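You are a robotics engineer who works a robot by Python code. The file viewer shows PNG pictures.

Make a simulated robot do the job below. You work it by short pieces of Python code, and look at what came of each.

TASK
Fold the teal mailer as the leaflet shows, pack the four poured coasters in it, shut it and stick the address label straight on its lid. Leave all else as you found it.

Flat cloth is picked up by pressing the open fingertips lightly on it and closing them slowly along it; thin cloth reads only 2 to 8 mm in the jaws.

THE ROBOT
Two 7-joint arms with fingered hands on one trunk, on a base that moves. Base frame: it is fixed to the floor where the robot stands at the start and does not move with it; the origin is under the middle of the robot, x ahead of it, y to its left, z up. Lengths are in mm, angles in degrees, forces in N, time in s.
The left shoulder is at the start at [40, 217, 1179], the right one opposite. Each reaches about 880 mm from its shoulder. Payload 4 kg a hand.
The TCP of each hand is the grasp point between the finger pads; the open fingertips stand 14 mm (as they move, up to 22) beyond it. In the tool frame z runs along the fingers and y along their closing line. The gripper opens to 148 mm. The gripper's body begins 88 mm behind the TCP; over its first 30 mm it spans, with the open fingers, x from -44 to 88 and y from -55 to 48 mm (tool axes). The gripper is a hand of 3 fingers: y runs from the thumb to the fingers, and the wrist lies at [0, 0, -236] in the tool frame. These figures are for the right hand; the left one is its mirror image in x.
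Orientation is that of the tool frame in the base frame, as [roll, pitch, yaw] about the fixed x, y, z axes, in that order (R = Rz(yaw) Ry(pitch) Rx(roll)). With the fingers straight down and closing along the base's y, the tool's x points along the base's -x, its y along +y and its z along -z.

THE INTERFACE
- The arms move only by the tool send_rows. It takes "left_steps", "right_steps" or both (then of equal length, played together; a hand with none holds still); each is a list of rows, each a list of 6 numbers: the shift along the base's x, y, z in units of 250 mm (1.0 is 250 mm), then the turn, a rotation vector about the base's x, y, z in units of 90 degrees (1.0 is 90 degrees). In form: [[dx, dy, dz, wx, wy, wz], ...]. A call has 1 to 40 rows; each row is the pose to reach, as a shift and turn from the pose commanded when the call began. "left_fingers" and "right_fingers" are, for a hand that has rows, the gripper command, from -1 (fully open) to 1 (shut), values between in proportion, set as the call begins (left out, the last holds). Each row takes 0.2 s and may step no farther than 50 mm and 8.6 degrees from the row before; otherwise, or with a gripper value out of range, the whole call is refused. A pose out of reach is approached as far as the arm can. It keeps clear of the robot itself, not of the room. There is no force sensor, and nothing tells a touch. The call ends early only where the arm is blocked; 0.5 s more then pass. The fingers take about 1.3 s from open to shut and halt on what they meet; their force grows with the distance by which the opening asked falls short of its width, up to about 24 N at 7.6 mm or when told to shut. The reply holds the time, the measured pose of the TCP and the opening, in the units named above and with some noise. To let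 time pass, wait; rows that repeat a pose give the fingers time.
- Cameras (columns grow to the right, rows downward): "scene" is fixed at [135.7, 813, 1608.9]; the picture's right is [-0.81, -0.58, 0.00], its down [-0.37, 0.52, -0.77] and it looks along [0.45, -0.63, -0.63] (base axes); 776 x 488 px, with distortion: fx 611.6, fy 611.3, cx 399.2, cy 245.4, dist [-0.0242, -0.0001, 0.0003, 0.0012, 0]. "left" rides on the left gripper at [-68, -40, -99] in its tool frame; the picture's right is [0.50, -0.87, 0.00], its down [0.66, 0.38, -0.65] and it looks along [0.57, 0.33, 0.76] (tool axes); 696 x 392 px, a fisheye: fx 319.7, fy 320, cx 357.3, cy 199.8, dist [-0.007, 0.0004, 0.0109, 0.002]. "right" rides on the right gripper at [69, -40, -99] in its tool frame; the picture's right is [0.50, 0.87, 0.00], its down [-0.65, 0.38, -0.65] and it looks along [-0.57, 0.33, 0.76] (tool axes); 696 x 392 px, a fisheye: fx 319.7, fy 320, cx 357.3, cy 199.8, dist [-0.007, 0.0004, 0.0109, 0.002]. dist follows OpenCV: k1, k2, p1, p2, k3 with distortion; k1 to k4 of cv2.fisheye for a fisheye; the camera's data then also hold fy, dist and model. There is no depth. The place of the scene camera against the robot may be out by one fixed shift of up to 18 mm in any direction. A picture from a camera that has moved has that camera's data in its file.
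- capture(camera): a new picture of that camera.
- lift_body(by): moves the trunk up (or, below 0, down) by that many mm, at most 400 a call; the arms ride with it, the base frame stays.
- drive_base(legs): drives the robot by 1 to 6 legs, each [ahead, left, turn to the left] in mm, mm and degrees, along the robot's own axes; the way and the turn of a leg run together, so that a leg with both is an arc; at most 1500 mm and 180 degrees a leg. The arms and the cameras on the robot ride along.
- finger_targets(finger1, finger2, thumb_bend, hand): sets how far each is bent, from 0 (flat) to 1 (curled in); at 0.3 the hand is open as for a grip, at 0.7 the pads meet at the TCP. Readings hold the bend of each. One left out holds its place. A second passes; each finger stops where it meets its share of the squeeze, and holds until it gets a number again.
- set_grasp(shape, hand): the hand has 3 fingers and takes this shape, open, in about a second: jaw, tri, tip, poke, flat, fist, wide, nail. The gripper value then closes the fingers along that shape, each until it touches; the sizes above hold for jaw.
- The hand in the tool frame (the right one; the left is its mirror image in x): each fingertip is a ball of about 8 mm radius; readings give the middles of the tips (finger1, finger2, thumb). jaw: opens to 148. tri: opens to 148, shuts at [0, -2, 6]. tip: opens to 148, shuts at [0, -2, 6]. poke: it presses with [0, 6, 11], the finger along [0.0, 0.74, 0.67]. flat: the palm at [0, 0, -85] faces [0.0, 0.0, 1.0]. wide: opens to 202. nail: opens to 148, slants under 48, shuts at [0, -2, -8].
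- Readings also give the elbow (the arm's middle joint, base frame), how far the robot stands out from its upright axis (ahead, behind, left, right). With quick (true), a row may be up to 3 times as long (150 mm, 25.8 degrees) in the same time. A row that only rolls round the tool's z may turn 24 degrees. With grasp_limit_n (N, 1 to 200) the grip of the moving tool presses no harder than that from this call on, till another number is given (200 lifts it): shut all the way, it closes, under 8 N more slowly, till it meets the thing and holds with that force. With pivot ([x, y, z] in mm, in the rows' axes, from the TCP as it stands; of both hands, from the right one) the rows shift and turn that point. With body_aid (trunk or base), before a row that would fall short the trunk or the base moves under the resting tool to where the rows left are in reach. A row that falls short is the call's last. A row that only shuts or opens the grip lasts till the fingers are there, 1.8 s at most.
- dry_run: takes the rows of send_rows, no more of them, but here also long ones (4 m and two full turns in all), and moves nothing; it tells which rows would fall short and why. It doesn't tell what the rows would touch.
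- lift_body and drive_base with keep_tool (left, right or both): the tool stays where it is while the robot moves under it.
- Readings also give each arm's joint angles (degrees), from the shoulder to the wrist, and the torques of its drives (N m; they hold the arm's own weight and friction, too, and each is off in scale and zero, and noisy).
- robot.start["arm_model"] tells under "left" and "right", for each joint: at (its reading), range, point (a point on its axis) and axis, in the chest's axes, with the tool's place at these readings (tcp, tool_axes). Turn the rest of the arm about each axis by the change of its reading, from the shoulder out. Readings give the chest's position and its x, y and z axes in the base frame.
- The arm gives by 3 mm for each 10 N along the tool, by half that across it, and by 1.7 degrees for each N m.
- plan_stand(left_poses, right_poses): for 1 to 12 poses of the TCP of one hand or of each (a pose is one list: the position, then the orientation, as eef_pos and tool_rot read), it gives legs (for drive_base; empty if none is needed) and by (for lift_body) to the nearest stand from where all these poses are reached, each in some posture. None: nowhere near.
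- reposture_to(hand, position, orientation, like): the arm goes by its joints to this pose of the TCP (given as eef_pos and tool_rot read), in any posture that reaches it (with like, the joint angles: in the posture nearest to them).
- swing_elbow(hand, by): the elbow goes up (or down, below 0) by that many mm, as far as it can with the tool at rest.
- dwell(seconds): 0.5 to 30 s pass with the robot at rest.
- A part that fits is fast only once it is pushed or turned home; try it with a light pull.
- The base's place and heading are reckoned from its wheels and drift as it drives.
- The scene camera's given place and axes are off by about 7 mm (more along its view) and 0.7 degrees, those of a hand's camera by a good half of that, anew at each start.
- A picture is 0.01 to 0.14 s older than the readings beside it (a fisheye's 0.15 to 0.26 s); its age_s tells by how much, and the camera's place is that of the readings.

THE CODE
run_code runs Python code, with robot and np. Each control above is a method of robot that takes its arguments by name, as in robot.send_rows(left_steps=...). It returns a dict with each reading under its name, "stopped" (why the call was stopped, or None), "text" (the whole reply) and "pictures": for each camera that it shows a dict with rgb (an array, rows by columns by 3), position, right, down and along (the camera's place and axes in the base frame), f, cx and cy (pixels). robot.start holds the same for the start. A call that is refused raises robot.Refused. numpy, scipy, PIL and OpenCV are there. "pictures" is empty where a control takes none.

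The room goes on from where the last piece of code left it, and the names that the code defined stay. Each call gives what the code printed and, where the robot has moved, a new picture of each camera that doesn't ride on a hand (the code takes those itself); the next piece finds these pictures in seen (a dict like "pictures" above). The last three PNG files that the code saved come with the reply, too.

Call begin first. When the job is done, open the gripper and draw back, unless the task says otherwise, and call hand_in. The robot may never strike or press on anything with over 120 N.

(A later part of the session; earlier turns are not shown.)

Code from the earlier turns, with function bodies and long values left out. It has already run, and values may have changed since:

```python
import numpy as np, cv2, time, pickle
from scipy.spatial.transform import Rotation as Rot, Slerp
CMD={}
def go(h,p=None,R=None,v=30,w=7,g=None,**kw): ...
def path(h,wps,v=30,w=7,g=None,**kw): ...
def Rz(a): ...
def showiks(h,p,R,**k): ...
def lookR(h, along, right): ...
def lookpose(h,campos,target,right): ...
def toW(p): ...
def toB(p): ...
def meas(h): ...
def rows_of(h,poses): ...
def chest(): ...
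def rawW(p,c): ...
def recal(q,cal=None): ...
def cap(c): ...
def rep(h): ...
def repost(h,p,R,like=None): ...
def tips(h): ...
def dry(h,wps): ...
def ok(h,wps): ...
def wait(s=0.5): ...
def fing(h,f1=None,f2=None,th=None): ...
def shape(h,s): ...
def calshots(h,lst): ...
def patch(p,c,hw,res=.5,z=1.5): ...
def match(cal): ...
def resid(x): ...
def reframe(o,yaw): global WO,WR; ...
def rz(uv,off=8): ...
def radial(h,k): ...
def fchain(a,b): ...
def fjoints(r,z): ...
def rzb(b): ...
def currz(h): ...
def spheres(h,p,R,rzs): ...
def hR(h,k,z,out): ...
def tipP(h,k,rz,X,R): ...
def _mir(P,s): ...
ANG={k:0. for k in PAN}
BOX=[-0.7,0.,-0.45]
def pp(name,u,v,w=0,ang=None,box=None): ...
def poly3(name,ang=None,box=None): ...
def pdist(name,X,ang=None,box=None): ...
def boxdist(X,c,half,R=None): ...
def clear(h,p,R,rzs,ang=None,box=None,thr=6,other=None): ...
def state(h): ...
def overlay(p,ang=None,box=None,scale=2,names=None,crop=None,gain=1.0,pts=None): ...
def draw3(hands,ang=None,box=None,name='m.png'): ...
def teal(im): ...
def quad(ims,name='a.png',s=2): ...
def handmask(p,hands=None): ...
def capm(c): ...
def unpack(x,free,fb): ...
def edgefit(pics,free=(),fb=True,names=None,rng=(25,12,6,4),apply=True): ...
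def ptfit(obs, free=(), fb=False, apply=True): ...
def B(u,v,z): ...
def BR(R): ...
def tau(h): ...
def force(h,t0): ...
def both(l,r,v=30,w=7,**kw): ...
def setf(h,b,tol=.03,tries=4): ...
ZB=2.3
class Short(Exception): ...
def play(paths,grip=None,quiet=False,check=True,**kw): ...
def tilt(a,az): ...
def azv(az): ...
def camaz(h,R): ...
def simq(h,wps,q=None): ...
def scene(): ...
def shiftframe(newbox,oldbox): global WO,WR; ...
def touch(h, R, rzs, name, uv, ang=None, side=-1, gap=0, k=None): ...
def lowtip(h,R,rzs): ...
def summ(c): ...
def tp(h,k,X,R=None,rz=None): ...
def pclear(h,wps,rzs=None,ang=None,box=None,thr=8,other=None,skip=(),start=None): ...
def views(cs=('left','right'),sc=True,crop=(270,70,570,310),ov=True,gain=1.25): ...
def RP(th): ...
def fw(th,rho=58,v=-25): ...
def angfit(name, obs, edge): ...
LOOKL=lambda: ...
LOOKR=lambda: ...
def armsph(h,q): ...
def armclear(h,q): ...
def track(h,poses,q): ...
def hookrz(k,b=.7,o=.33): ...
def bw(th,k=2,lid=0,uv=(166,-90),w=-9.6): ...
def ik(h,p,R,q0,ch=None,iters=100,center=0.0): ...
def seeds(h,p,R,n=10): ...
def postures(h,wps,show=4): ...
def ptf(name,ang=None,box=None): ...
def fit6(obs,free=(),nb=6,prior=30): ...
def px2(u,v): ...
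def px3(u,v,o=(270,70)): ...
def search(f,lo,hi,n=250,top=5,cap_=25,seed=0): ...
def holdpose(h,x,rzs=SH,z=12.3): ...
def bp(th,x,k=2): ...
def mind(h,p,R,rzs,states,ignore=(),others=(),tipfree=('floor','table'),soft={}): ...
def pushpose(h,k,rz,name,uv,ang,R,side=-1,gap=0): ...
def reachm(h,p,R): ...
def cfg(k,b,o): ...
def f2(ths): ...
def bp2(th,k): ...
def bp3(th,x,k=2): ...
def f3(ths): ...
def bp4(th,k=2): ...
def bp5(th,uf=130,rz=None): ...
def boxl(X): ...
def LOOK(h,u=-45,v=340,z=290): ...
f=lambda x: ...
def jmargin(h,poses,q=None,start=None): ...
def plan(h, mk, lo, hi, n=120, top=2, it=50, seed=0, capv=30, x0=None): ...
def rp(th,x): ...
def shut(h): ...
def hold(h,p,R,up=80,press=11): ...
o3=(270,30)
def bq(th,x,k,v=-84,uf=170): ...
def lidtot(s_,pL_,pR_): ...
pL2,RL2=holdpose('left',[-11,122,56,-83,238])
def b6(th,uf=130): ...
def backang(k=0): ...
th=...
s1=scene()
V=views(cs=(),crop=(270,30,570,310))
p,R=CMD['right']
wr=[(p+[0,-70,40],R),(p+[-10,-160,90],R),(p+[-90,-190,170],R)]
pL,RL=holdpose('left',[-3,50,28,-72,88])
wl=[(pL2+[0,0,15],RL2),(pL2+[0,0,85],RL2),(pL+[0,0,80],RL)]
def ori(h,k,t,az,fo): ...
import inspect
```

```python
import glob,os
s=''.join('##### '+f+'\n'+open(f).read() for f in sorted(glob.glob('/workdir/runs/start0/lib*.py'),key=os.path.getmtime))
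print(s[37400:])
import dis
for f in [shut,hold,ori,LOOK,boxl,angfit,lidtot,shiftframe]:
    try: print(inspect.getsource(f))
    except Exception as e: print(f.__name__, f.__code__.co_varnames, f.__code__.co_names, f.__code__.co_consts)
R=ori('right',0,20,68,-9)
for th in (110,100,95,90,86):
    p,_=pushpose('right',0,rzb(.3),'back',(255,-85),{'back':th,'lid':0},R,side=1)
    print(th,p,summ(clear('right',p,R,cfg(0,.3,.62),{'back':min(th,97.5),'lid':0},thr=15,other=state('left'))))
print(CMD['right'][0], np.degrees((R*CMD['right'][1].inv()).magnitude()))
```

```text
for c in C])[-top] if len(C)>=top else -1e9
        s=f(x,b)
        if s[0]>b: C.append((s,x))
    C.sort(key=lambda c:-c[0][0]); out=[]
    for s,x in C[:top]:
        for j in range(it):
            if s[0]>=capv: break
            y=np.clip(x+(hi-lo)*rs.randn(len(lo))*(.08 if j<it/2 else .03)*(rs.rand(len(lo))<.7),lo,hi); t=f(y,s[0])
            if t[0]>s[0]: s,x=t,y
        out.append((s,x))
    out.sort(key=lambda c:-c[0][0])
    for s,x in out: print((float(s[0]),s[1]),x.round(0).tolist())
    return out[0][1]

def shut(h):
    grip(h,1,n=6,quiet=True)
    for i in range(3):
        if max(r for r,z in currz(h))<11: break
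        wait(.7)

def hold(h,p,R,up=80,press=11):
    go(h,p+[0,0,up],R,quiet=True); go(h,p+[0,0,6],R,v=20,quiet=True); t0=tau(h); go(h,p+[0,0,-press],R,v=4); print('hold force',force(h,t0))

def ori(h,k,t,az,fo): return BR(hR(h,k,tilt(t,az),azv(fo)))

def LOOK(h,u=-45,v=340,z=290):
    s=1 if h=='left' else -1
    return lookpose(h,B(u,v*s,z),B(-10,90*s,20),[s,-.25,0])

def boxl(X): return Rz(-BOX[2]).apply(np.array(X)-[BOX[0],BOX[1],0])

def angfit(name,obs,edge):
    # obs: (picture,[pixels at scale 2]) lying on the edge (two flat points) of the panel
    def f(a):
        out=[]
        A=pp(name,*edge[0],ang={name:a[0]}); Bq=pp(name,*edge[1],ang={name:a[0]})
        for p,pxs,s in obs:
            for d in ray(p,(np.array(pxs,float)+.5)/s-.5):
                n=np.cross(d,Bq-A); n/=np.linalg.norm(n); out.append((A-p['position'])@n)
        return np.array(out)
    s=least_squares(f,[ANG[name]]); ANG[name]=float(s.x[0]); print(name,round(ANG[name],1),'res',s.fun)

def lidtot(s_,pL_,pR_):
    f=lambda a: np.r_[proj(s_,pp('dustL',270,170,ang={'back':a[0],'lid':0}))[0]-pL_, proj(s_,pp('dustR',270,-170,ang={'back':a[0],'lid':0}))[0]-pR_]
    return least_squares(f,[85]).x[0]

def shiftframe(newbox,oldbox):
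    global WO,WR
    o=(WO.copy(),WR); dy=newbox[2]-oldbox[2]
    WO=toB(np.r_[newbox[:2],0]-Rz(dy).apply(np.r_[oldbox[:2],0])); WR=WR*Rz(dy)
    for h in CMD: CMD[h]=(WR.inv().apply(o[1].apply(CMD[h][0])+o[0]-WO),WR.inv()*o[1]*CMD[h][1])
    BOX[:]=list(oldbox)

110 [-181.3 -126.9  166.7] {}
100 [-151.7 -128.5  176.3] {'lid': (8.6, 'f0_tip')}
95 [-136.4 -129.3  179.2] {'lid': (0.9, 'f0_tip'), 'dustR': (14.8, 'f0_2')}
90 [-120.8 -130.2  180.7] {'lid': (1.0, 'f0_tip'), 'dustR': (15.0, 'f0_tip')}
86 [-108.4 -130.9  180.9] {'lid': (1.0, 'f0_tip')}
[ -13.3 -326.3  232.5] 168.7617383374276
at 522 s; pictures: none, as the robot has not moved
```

```python
def slerp(R0,R1,t): return Rot.from_rotvec((R1*R0.inv()).as_rotvec()*t)*R0
def earseq(h,k,name,x,ths=(-12,25,60,95,130),base=None,rzs=None,rho=56,hz=40):
    rzs=cfg(k,.3,.62) if rzs is None else rzs; base=dict(ANG,**(base or {}))
    su=1 if name[0]=='b' else -1; sv=1 if name[2]=='L' else -1
    R0=ori(h,k,*x[:3]); R1=ori(h,k,*x[3:6]); out=[]
    for th in ths:
        a=dict(base); a[name]=th
        R=slerp(R0,R1,np.clip(th/130,0,1))
        p,_=pushpose(h,k,rzs[k],name,(su*(76.3+hz),sv*(115+rho)),a,R,side=-1)
        a=dict(a); a[name]=max(th,base[name])
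        out.append((p,R,rzs,a,dict(tipfree=('floor','table',name),others=[state('left' if h=='right' else 'right')])))
    return out
t0=time.time()
res={}
for k in range(3):
    print('k',k)
    res[k]=plan('right',lambda x:earseq('right',k,'beR',x,base={'back':88,'lid':2}),[10,0,60,0,0,0],[70,180,260,70,180,180],n=100,top=2,it=50)
print(time.time()-t0)
```

```text
k 0
(3.3, 'joint') [12.0, 68.0, 202.0, 14.0, 99.0, 77.0]
(2.9, 'joint') [10.0, 60.0, 86.0, 29.0, 24.0, 107.0]
k 1
(22.8, 'inR:f0_tip') [41.0, 73.0, 208.0, 2.0, 38.0, 75.0]
(19.6, 'sideR:f0_tip') [11.0, 38.0, 103.0, 20.0, 22.0, 100.0]
k 2
(15.0, 'feR:f1_2') [10.0, 37.0, 90.0, 34.0, 133.0, 44.0]
(11.7, 'dustR:cam') [13.0, 18.0, 83.0, 32.0, 20.0, 97.0]
28.135929822921753
at 522 s; pictures: none, as the robot has not moved
```

```python
h='right'; k=1; rzs=cfg(k,.3,.62)
R=ori(h,k,15,35,100)
W=[pushpose(h,k,rzs[k],'back',(335,-85),{'back':th,'lid':0},R,side=1) for th in (108,100,95,90,84.5)]
for (p,_),th in zip(W,(108,100,95,90,84.5)): print(th,p,summ(clear(h,p,R,rzs,{'back':min(th,97.5),'lid':0},thr=15,other=state('left'))))
a=(np.array([-90,-340,270.]),slerp(CMD[h][1],R,.5)); b=(W[0][0]+[0,-90,0],R)
print(np.degrees((R*CMD[h][1].inv()).magnitude()))
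print(pclear(h,[a,b,W[0]],rzs,thr=25,other=state('left')))
print(simq(h,[a,b]+W))
print(dry(h,[a,b]+W))
```

```text
108 [-109.4 -224.7  242.5] {}
100 [ -74.7 -226.7  252.5] {'tuck': (11.0, 'f1_1')}
95 [ -52.5 -227.9  256.3] {'tuck': (0.3, 'f1_2')}
90 [ -30.  -229.1  258.1] {'tuck': (0.6, 'f1_tip')}
84.5 [  -5.2 -230.5  257.8] {'tuck': (0.7, 'f1_tip')}
53.034142476796625
{}
end [ 117.   40. -103.   96. -103.   95.   48.    0.] min [-105.   93.   47.] max [121. -79. 100.  66.   0.]
every row is in reach
at 522 s; pictures: scene
```

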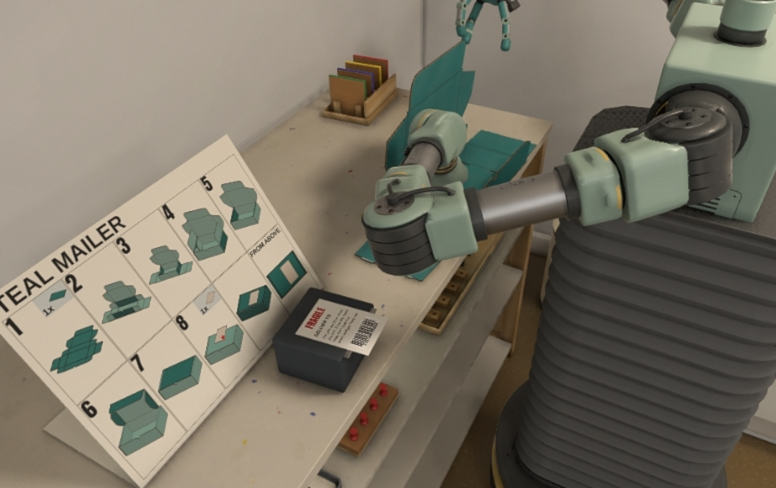

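```python
go(h,*a); setf(h,(.62,.3,.62)); path(h,[b,W[0]]); path(h,W[1:],v=10); wait(.5)
print(tips(h)[1],pp('back',335,-85,9.5,{'back':84.5,'lid':0}))
path(h,[W[2],b],v=25)
r=views(('left','right'),crop=(270,30,570,310))
```

```text
right pos [ -90.2 -340.3  271.1] err [-0.2 -0.3  1.1] aerr [ 0.3 -0.1 -0.1] gap 81.0 q [119.  65. -99. 102. -90. 101.  48.] t 524.2
right fingers [22.3  5.9 81.5  6.5 23.4  5.5]
right pos [-110.9 -222.1  243.4] err [-1.5  2.7  0.9] aerr [ 0.5 -0.1  0. ] gap 24.8 q [ 120.   48.  -99.  122. -104.   95.   67.] t 529.6
right pos [  -5.9 -230.   258.1] err [-0.7  0.5  0.3] aerr [ 0.4 -0.   0. ] gap 24.8 q [ 118.   40. -103.   98. -102.   94.   49.] t 532.8
[ -16.3 -149.1  260.9] [ -15.7 -149.   260.7]
right pos [-110.3 -315.2  243.5] err [-0.9 -0.5  1. ] aerr [ 0.5 -0.1  0. ] gap 24.8 q [ 123.   61. -103.  120. -105.   99.   50.] t 535.3
at 535 s; pictures: scene, a.png, b.png, c.png
```

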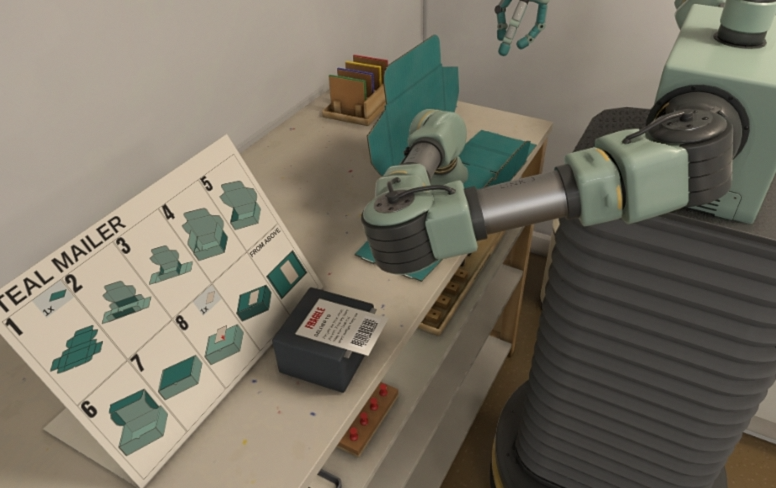

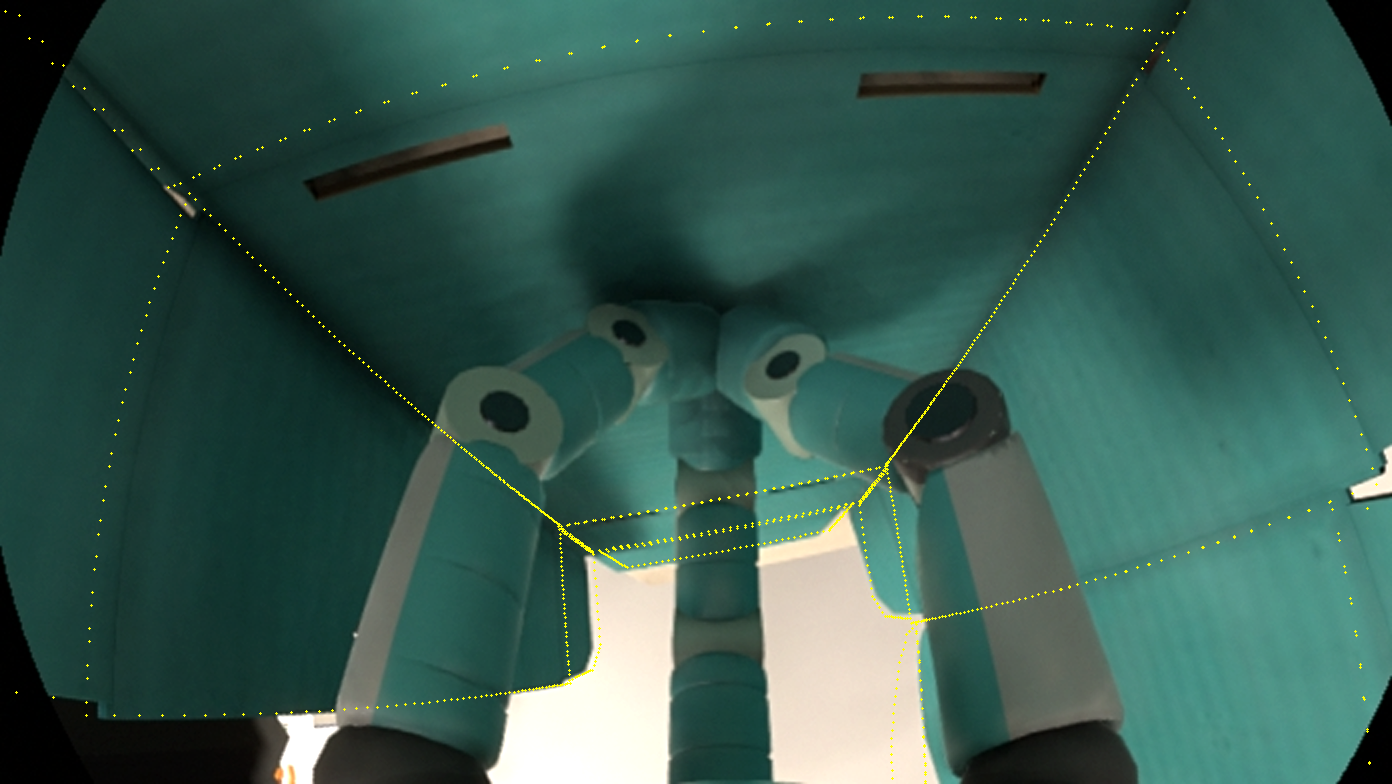

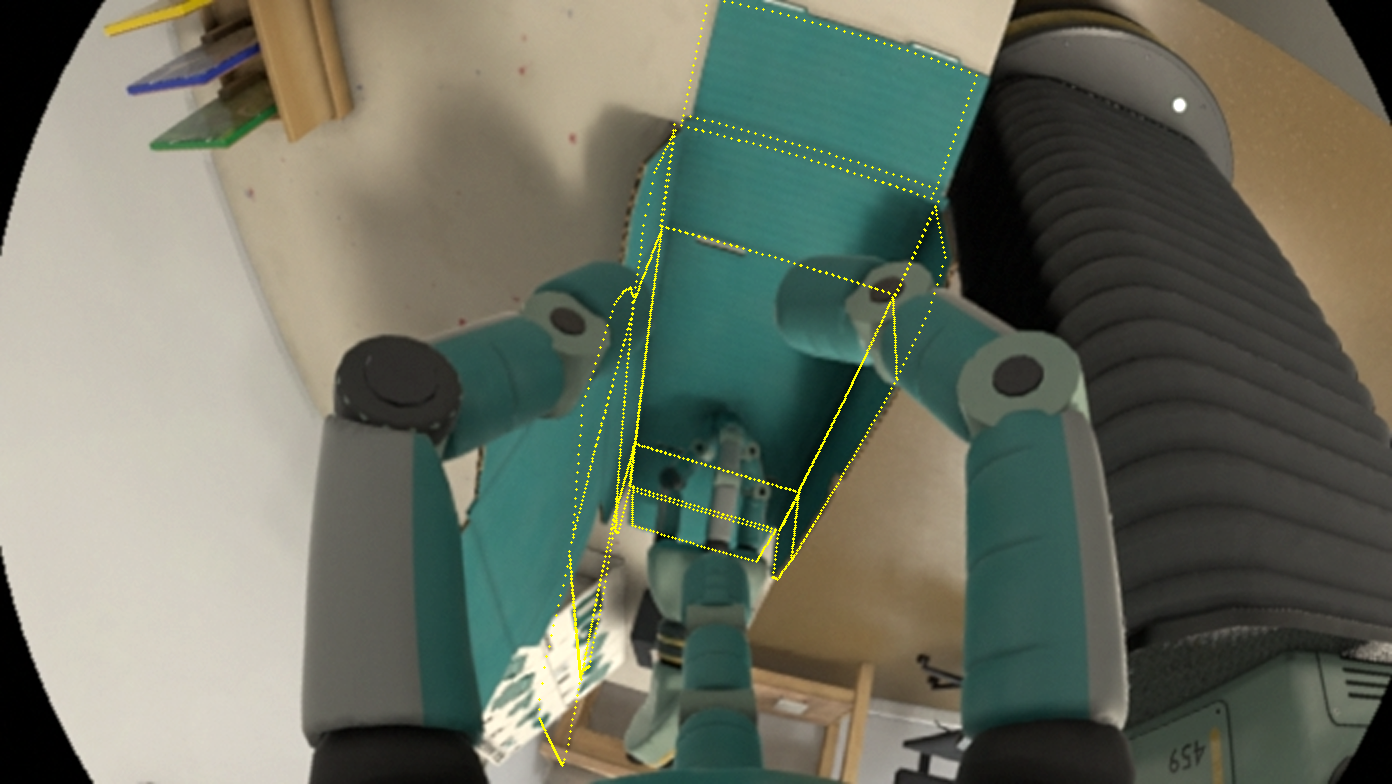

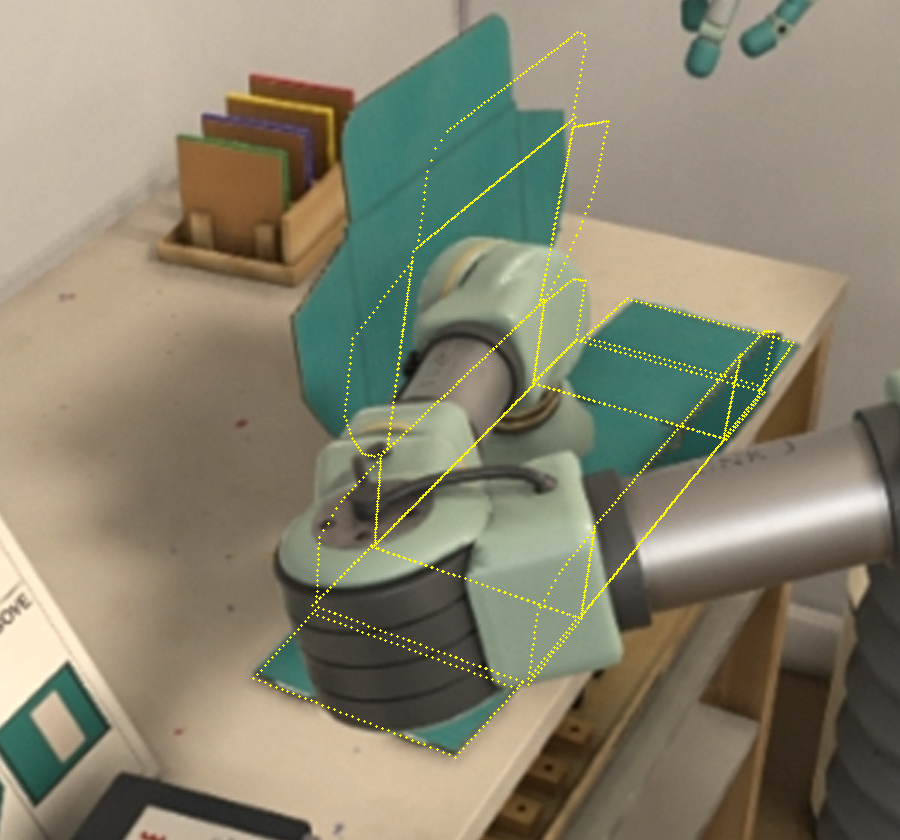

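```python
o3=(270,30)
obs=[(r['scene'],px3(293,316,o3),'dustL',(270,170)),(r['scene'],px3(563,111,o3),'dustR',(270,-170)),(r['scene'],px3(349,224,o3),'lid',(298,107)),(r['scene'],px3(516,108,o3),'lid',(298,-107)),
 (r['right'],px2(642,160),'beR',(131,-187.5)),(r['right'],px2(720,2),'inR',(70.5,-268)),(r['right'],px2(988,77),'inR',(-70.5,-268)),(r['scene'],px3(250,681,o3),'inL',(70.5,268)),(r['scene'],px3(455,757,o3),'inL',(-70.5,268)),(r['scene'],px3(628,298,o3),'inR',(70.5,-268)),(r['scene'],px3(798,345,o3),'inR',(-70.5,-268)),(r['left'],px2(1349,491),'back',(150,107)),(r['left'],px2(98,716),'front',(-148.5,115))]
a_,b_=fit6(obs,('back','lid','front'),nb=3)
a_,b_=fit6(obs[:4]+obs[7:11],('back','lid'),nb=3)
```

```text
box [-105.   -61.1   -3.8] {'back': 86.6, 'lid': -3.3, 'front': 87.3} res [ 0.8  0.4 -0.3 -1.1 -0.7  1.7  0.2 -2.3  3.1  2.7 -0.3 -3.9 -0.6 -0.2  1.7 -2.1  0.1 -0.8  2.1  0.2  0.8 -0.5  0.4 -0.3 -0.   0. ]
box [-103.8  -58.2   -3.6] {'back': 84.8, 'lid': 0.7} res [ 0.6  1.4 -0.8 -0.6 -0.4  2.6  0.3 -1.7  0.7 -1.1 -0.7  0.2  0.8  0.5 -0.4 -0.2]
at 535 s; pictures: none, as the robot has not moved
```

```python
BOX[:]=[-104.6,-60.2,-3.7]; ANG.update(back=86.3,lid=-2,front=87)
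xb=plan('right',lambda x:earseq('right',1,'beR',x),[5,0,60,5,0,60],[45,120,160,45,120,140],n=40,top=2,it=40,x0=[11,38,103,20,22,100])
xf=plan('right',lambda x:earseq('right',1,'feR',x,base={'beR':88}),[5,0,30,5,0,60],[45,160,160,45,160,170],n=60,top=2,it=40,x0=[11,38,90,20,60,100])
for nm_,x in (('beR',xb),('feR',xf)):
    for p,R,rz_,a,kw in earseq('right',1,nm_,x): print(nm_,round(a[nm_]),boxl(p),summ(clear('right',p,R,rz_,a,thr=22,other=state('left'))))
```

```text
(30.0, 'cap') [12.0, 23.0, 126.0, 6.0, 0.0, 82.0]
(26.3, 'dustR:f2_0') [5.0, 44.0, 117.0, 13.0, 13.0, 95.0]
(19.0, 'beR:f1_tip') [6.0, 13.0, 125.0, 6.0, 124.0, 72.0]
(18.8, 'beR:f1_2') [5.0, 0.0, 123.0, 10.0, 51.0, 109.0]
beR 0 [ 146.3 -234.9   50.5] {'beR': (11.6, 'f1_2')}
beR 25 [ 100.4 -243.    51.4] {'beR': (0.6, 'f1_tip')}
beR 60 [  56.4 -230.4   51.7] {'beR': (0.8, 'f1_tip')}
beR 95 [  27.3 -201.5   51.4] {'beR': (0.9, 'f1_tip')}
beR 130 [  18.4 -167.5   50.2] {'beR': (0.9, 'f1_tip')}
feR 0 [ -52.7 -234.9   50.5] {'feR': (6.8, 'f1_1')}
feR 25 [ -29.2 -244.3   49.8] {'feR': (0.2, 'f1_2')}
feR 60 [ -19.9 -232.    48.4] {'feR': (0.8, 'f1_tip')}
feR 95 [ -27.5 -201.6   47.1] {'feR': (0.9, 'f1_tip')}
feR 130 [ -55.2 -164.3   45.9] {'feR': (0.8, 'f1_tip')}
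at 535 s; pictures: none, as the robot has not moved
```

```python
h='right'
S=earseq(h,1,'beR',xb,ths=[-14]+list(range(0,121,10))+[128])
W=[(p,R) for p,R,*_ in S]
a=(W[0][0]+[0,-60,60],W[0][1]); b=(W[0][0]+[0,-45,0],W[0][1])
print(pclear(h,[a,b,W[0]],thr=20,other=state('left')))
print(simq(h,[a,b]+W))
path(h,[a,b,W[0]],v=25)
path(h,W[1:],v=12); wait(.5)
print(boxl(tips(h)[1]), boxl(pp('beR',116.3,-171,-9.5,{'beR':128})))
r=views(('left','right'),crop=(270,30,570,310))
```

```text
{'beR': (13.4, 'f1_2')}
end [  96.   42. -107.  118. -124.   90.   91.    0.] min [-124.   75.   12.] max [ 119. -107.   95.   91.    0.]
right pos [  27.9 -302.4   51. ] err [-0.2  1.   0.6] aerr [ 0.3 -0.   0.1] gap 24.8 q [  99.   44. -112.   93. -111.   75.   26.] t 538.5
right pos [ -97.2 -232.8   51.2] err [-0.  -2.4  0.9] aerr [ 0.4 -0.4 -0.3] gap 24.0 q [  97.   43. -107.  120. -124.   90.   92.] t 543.5
[ 31.1 -80.5  53.8] [ 29.  -88.   45.4]
at 544 s; pictures: scene, a.png, b.png, c.png
```

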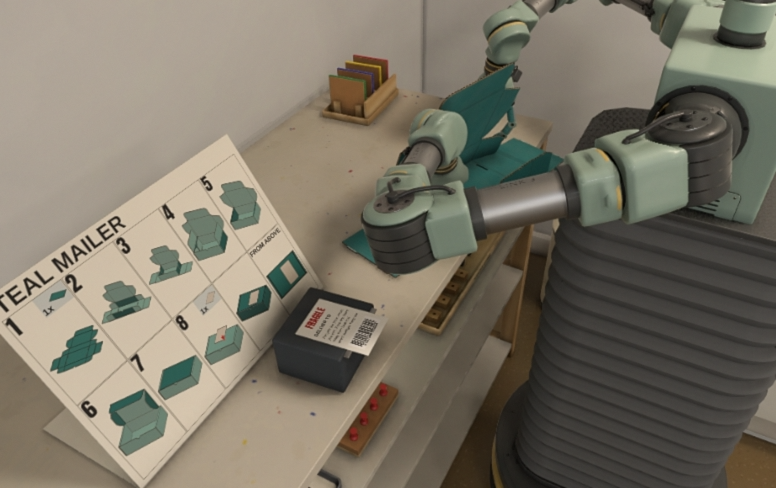

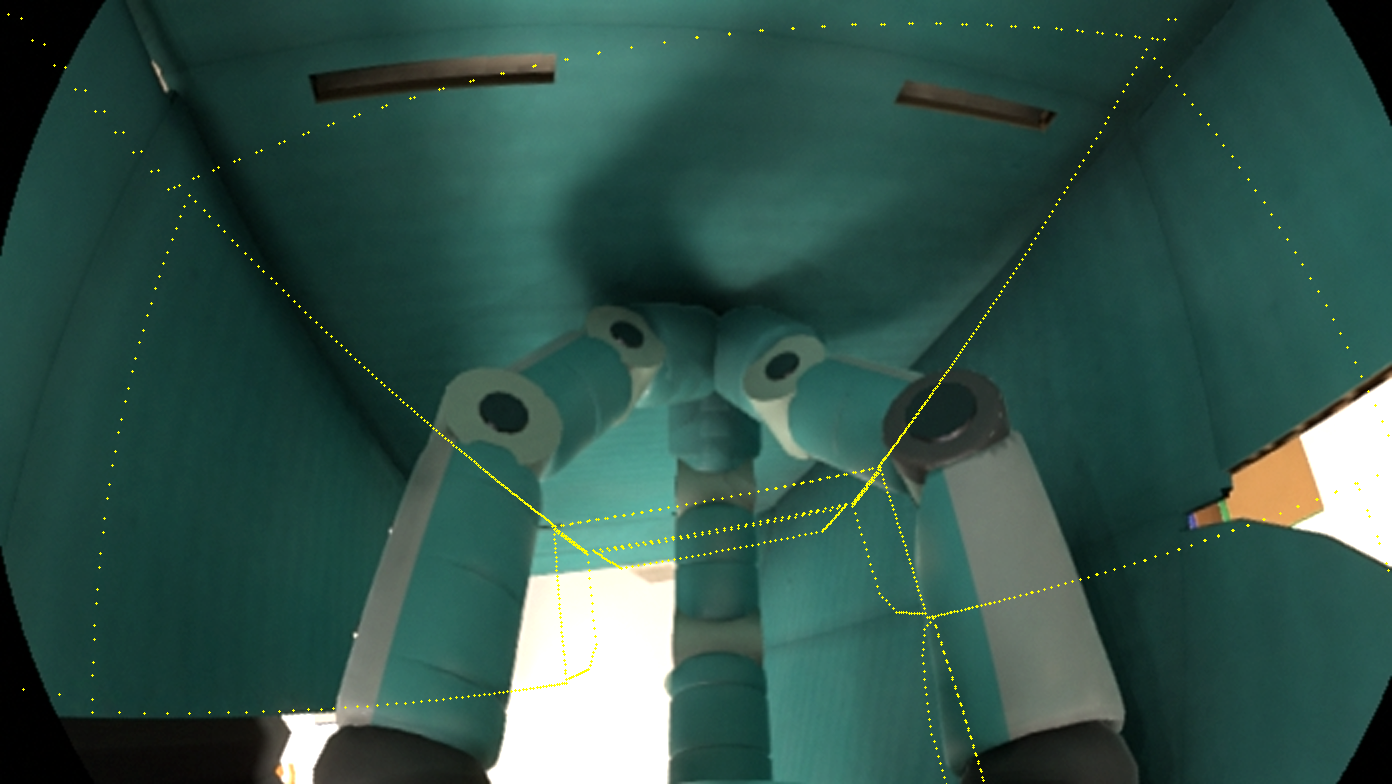

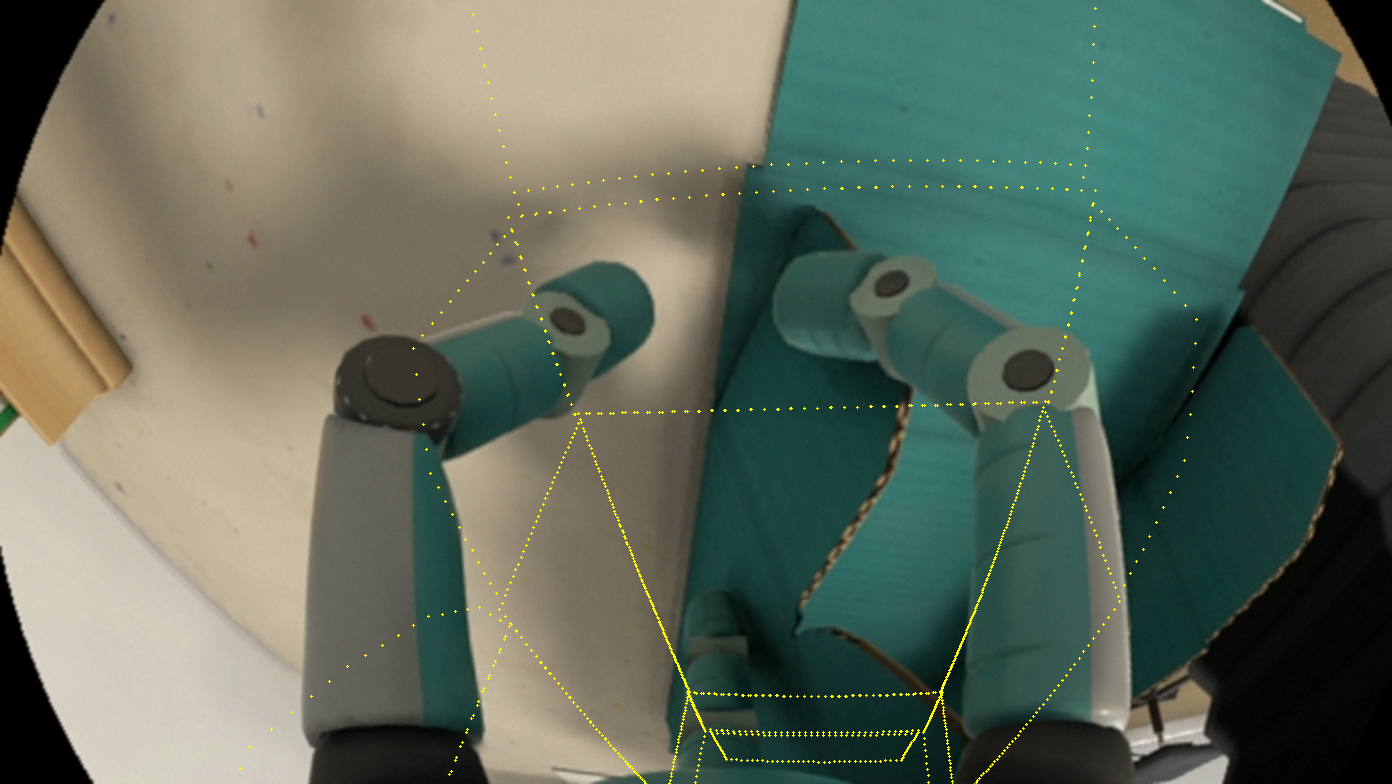

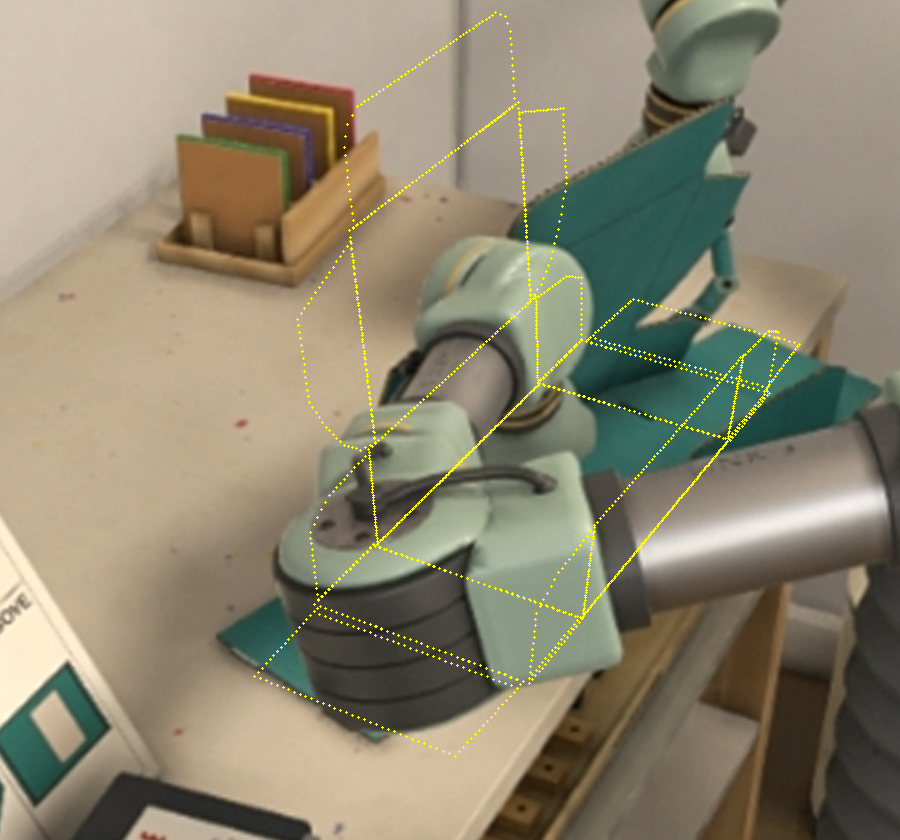

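```python
obs=[(r['right'],px2(748,165),'sideR',(77.5,-190)),(r['right'],px2(1243,290),'sideR',(-77.5,-190)),(r['right'],px2(1340,54),'inR',(-70.5,-268)),(r['right'],px2(815,208),'beR',(78.5,-187.5)),(r['right'],px2(799,620),'beR',(148,-115)),(r['right'],px2(1340,445),'feR',(-130,-187.5)),
(r['scene'],px3(217,637,o3),'inL',(70.5,268)),(r['scene'],px3(748,172,o3),'dustR',(270,-170)),(r['left'],px2(1190,518),'back',(150,107))]
a_,b_=fit6(obs,('back','lid','front','beR'),nb=3)
a6,b6=fit6(obs,('back','lid','front','beR'),nb=6)
print(summ(clear('right',*meas('right'),currz('right'),a_,b_,thr=25)),summ(clear('left',*meas('left'),currz('left'),a_,b_,thr=25)))
overlay(r['right'],a_,b_).save('a.png'); overlay(r['scene'],a_,b_,scale=3,crop=(270,30,600,310)).save('b.png')
```

```text
box [-125.3  -50.4  -16.6] {'back': 111.0, 'lid': -0.5, 'front': 83.4, 'beR': 13.1} res [  0.4   6.   -0.    2.   -0.2  -1.1   0.2  -5.4   0.7  -9.2   0.1 -11.3   0.6   2.3  -0.6   0.7   1.1  -0.2]
box [-124.7  -51.2  -16.7   -0.4   -1.1   -2.4] {'back': 110.0, 'lid': -0.7, 'front': 84.4, 'beR': 13.1} res [ -0.6   9.7  -0.2   1.3   1.9  -0.9   0.2  -2.    2.5  -0.8   0.1 -10.5   0.4   2.8   0.3  -0.3   2.2   0. ]
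{'back': (4.7, 'f1_tip'), 'lid': (10.7, 'f1_2'), 'beR': (3.5, 'f0_2'), 'dustR': (0.3, 'palm')} {'floor': (2.7, 'f0_tip'), 'back': (9.4, 'f2_0'), 'lid': (-10.3, 'wrist'), 'tuck': (-8.1, 'wrist'), 'beL': (20.4, 'f2_0'), 'dustL': (-11.9, 'wrist'), 'table': (6.0, 'f0_tip')}
at 544 s; pictures: a.png, b.png
```

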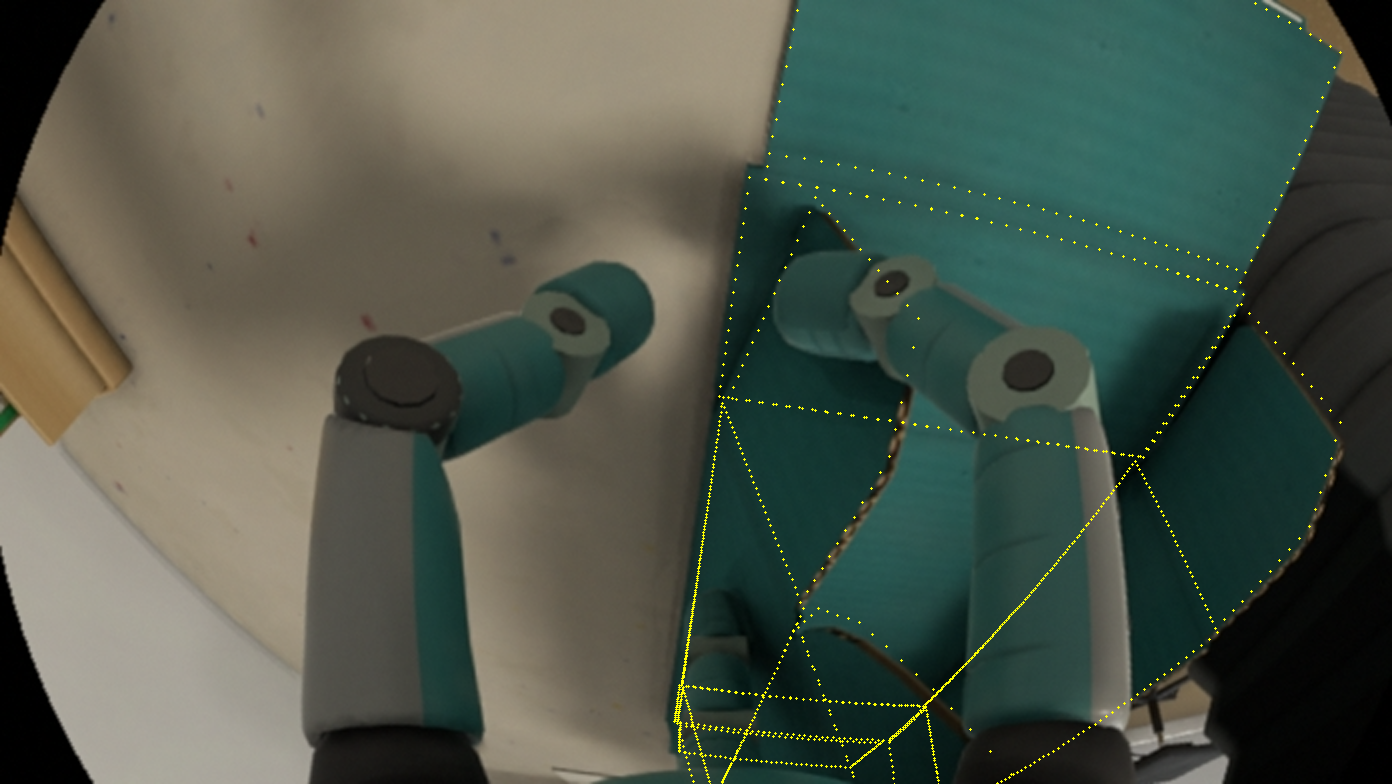

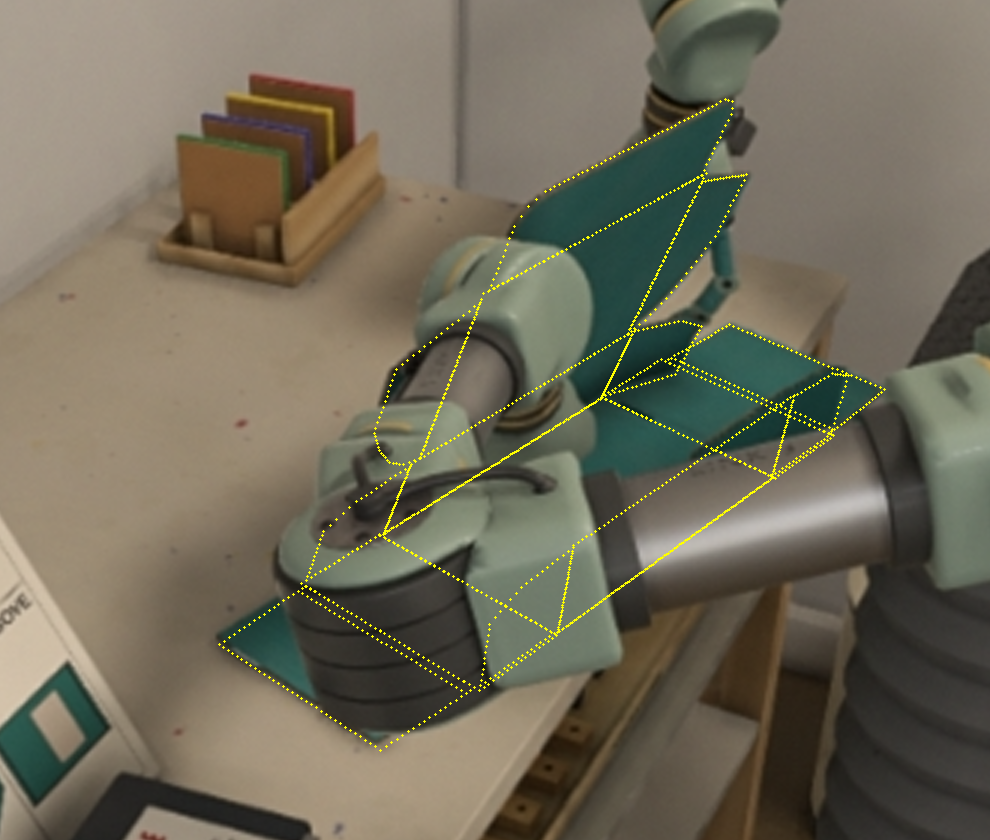

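```python
BOX[:]=b_; ANG.update(a_)
Bv=lambda d: Rz(BOX[2]).apply(np.array(d,float))
p0=CMD['right'][0]
path('right',[(p0+Bv([45,-15,0]),None),(p0+Bv([75,-50,5]),None),(p0+Bv([70,-130,40]),None)],v=15)
R=ori('right',1,15,35,100)
pl,Rl=lookpose('right',B(-10,-370,260),B(0,-90,20),[-1,-.25,0])
print(pl,np.degrees((Rl*CMD['right'][1].inv()).magnitude()))
r=views(('left','right'),crop=(270,30,600,310))
```

```text
right pos [ -66.6 -374.8   91.3] err [0.6 0.2 1. ] aerr [ 0.3 -0.5  0.3] gap 25.0 q [ 106.   59. -112.  109. -116.   90.   62.] t 547.4
[-209.  -313.8  174.3] 14.959913536057957
at 547 s; pictures: scene, a.png, b.png, c.png
```

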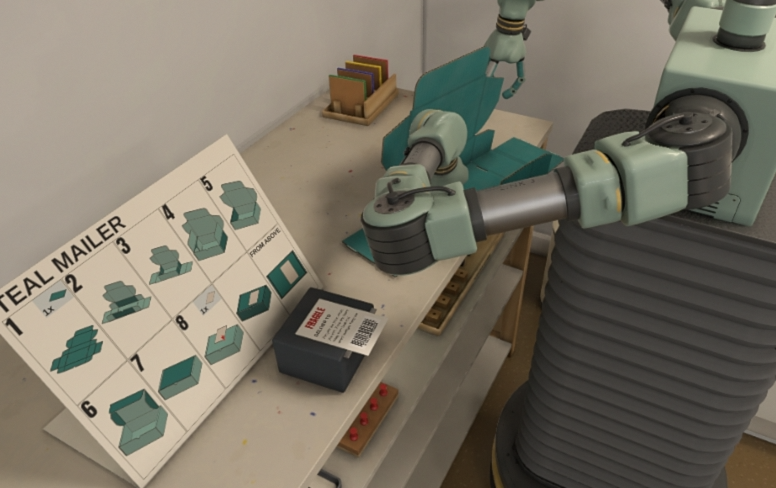

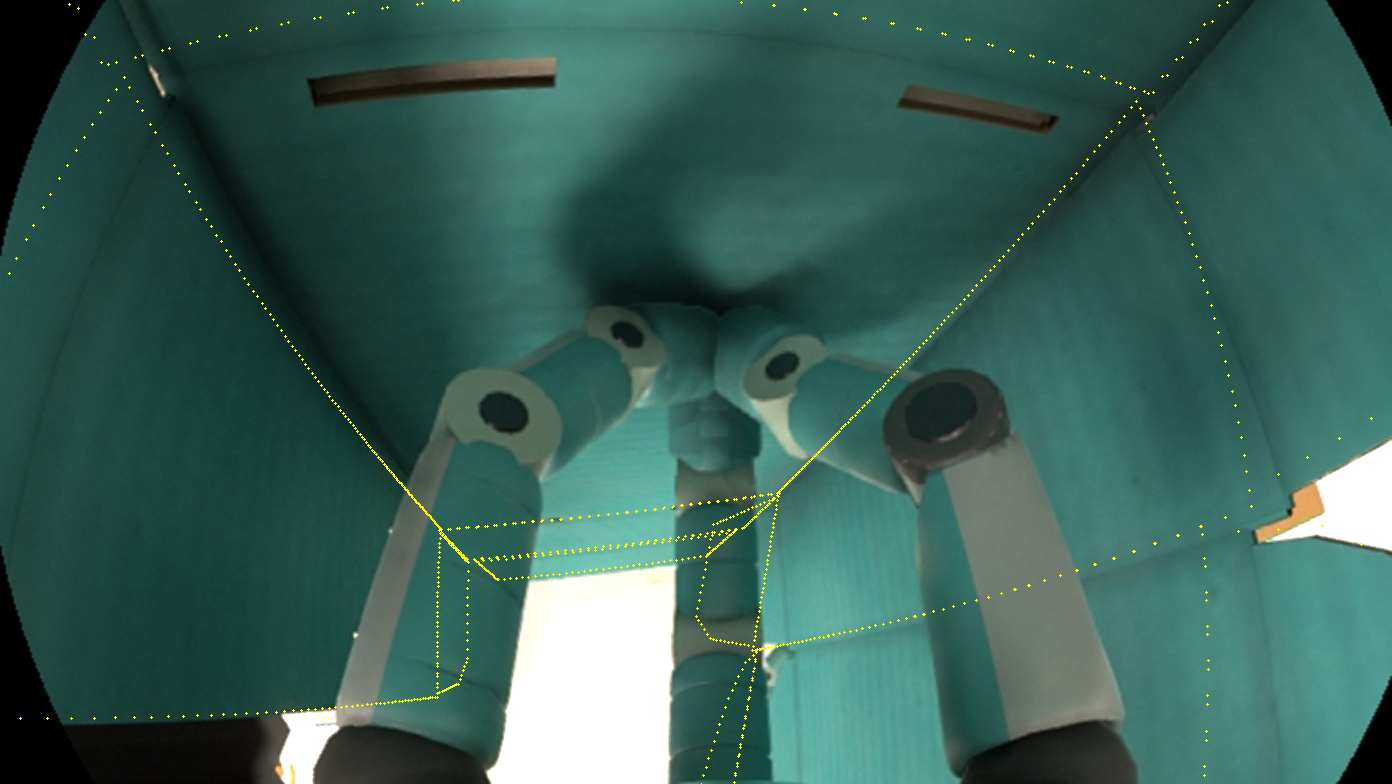

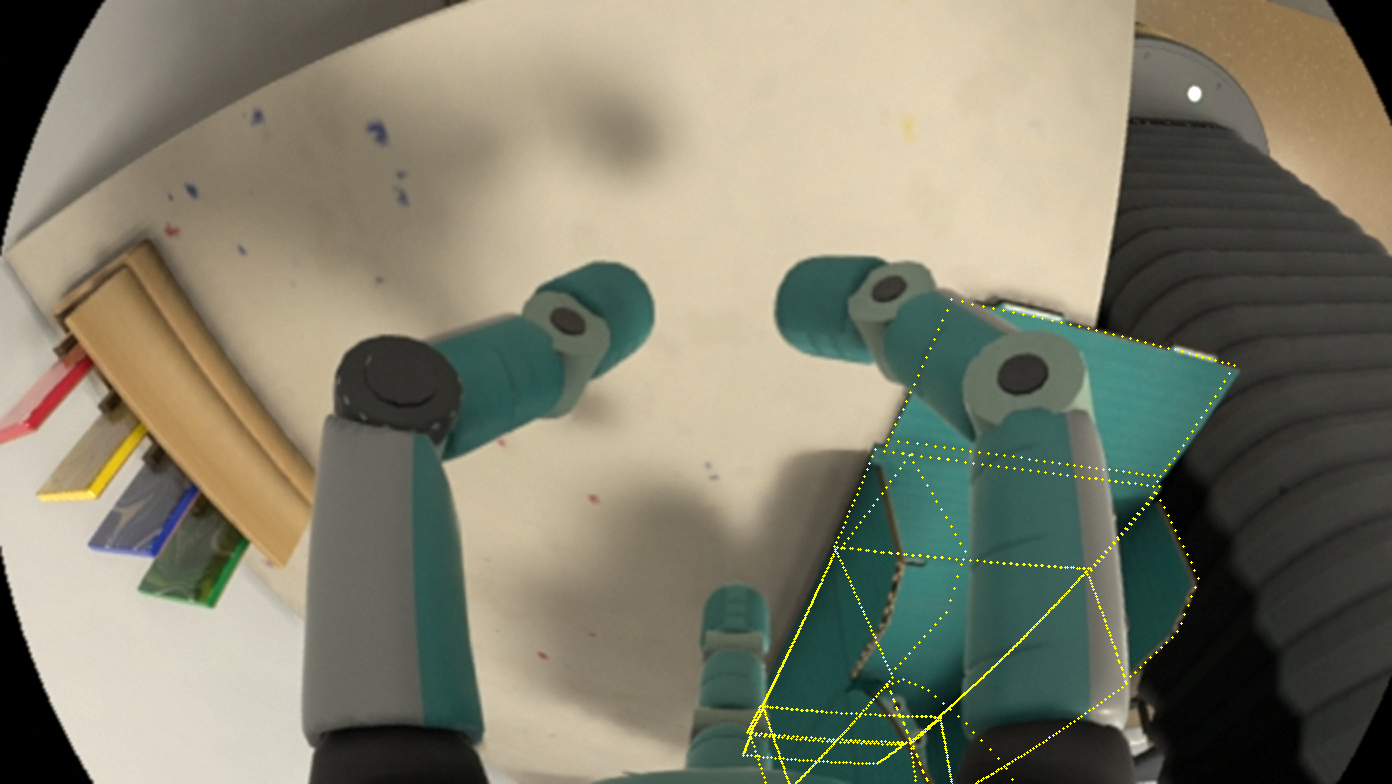

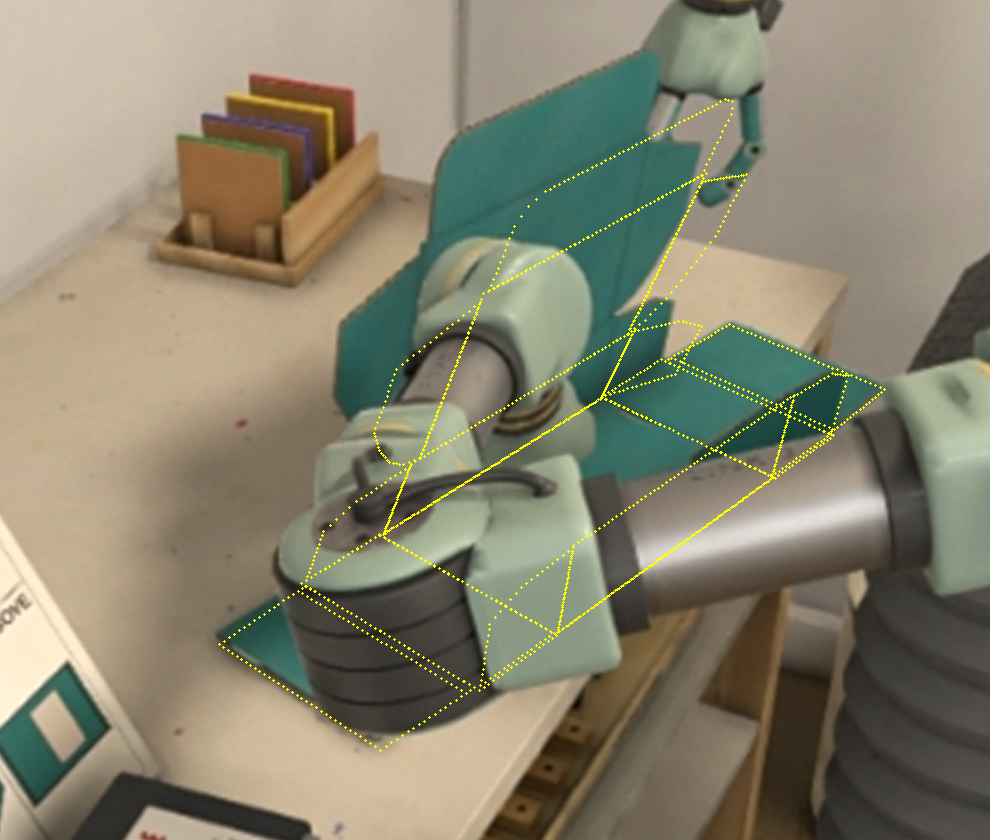

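```python
obs=[(r['right'],px2(875,444),'sideR',(77.5,-190)),(r['right'],px2(1240,368),'inR',(-70.5,-268)),(r['right'],px2(880,465),'beR',(78.5,-187.5)),(r['right'],px2(853,680),'beR',(148,-115)),(r['right'],px2(1196,582),'feR',(-130,-187.5)),
(r['scene'],px3(217,637,o3),'inL',(70.5,268)),(r['scene'],px3(701,143,o3),'dustR',(270,-170)),(r['scene'],px3(339,322,o3),'dustL',(270,170)),(r['left'],px2(1256,540),'back',(150,107)),(r['scene'],px3(729,323,o3),'inR',(70.5,-268)),(r['scene'],px3(885,389,o3),'inR',(-70.5,-268))]
a_,b_=fit6(obs,('back','lid','front','beR'),nb=3)
BOX[:]=b_; ANG.update(a_); ANG['front']=86; ANG['beR']=2
print('left tips in box',boxl(tips('left')))
for b in (0,.1,.15,.2,.3,.4,.5): print(b,fjoints(*rzb(b)).ravel())
def hold2(h,k3,x,z=12.3):
    # two fingers on the floor; k3 = the third finger; x=[u,v,az of third finger,tilt,bend,bend3]
    R=BR(hR(h,k3,tilt(x[3],x[2]),azv(x[2])+[0,0,.001])); rzs=cfg(k3,x[5],x[4])
    T=np.array([R.apply(radial(h,j)*rzs[j][0]+[0,0,rzs[j][1]]) for j in range(3) if j!=k3])
    return B(x[0],x[1],z)-T.mean(0),R,rzs
def mkhold(h,k3,x,sts):
    p,R,rzs=hold2(h,k3,x)
    return [(p+[0,0,70],R,rzs,None,{})]+[(p,R,rzs,dict(ANG,**s),dict(tipfree=('floor','table'))) for s in sts]
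sts=[dict(back=92,lid=0,front=92,beR=130,feR=130)]
for k3 in range(3):
    print(k3); plan('left',lambda x:mkhold('left',k3,x,sts),[-45,0,-180,0,.35,.3],[35,60,180,35,.45,.65],n=150,top=3,it=40)
```

```text
box [-124.4  -52.6  -17.1] {'back': 99.0, 'lid': -2.0, 'front': 86.5, 'beR': 0.4} res [ 0.9  0.7 -1.7 -2.4  0.  -5.6  3.9 -1.4 -0.  -2.3  0.1  0.8 -0.8 -1.   1.   0.4  0.6 -4.3  1.   0.2  0.4  0.1]
left tips in box [[ 8.4 45.3 11.7]
 [12.7 38.8 14.7]
 [17.6 47.6 14. ]]
0 [ 36.  -91.   72.9 -54.4  95.6 -31.8 111.6 -15.9]
0.1 [ 36.  -91.   68.  -50.   87.7 -24.8 101.5  -7. ]
0.15 [ 36.  -91.   66.1 -48.6  84.6 -22.5  97.7  -4.2]
0.2 [ 36.  -91.   64.1 -47.3  81.4 -20.4  93.6  -1.4]
0.3 [ 36.  -91.   58.3 -44.   72.  -15.1  81.6   5.2]
0.4 [ 36.  -91.   65.1 -47.9  68.4 -16.1  64.    6. ]
0.5 [ 36.  -91.   60.5 -45.2  56.  -13.5  44.7   6. ]
0
(28.5, 'front:f0_0') [-38.0, 26.0, -180.0, 8.0, 0.0, 0.0]
(20.1, 'sideL:f2_tip') [-41.0, 36.0, -180.0, 10.0, 0.0, 1.0]
(12.9, 'back:f2_1') [-0.0, 0.0, 118.0, 0.0, 0.0, 0.0]
1
(24.6, 'front:f0_tip') [-42.0, 33.0, -180.0, 5.0, 0.0, 0.0]
(21.5, 'sideL:f0_tip') [-45.0, 38.0, -180.0, 9.0, 0.0, 1.0]
(12.1, 'sideL:f2_tip') [-3.0, 51.0, 8.0, 31.0, 0.0, 1.0]
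2
(28.5, 'front:f2_0') [-38.0, 26.0, -180.0, 8.0, 0.0, 0.0]
(20.1, 'sideL:f1_tip') [-41.0, 36.0, -180.0, 10.0, 0.0, 1.0]
(12.9, 'back:f1_1') [-0.0, 0.0, 118.0, 0.0, 0.0, 0.0]
at 547 s; pictures: none, as the robot has not moved
```

```python
def nudge(h,k,R,to=84.5,u=335,v=-85,go_=True):
    rzs=cfg(k,.3,.62); s=np.sign(v); tot=ANG['back']+ANG['lid']*.75
    W=[pushpose(h,k,rzs[k],'back',(u,v),{'back':th,'lid':0},R,side=1) for th in (tot+7,tot+2,(tot+to)/2,to)]
    b=(W[0][0]+Bv([0,90*s,0]),R); a=(np.r_[CMD[h][0][:2],b[0][2]],slerp(CMD[h][1],R,.5))
    o=state('left' if h=='right' else 'right')
    print(pclear(h,[a,b,W[0]],rzs,thr=25,other=o),simq(h,[a,b]+W))
    if go_:
        path(h,[a,b,W[0]],quiet=True); path(h,W[1:],v=10,quiet=True); wait(.5)
        path(h,[W[2],(W[2][0]+Bv([0,90*s,0]),R)],v=25)
nudge('right',1,ori('right',1,15,35,100),go_=False)
```

```text
{} end [ 121.   46. -101.  113. -107.   99.   72.    0.] min [-114.   94.   49.] max [ 135. -106.  106.   89.    0.]
at 547 s; pictures: none, as the robot has not moved
```

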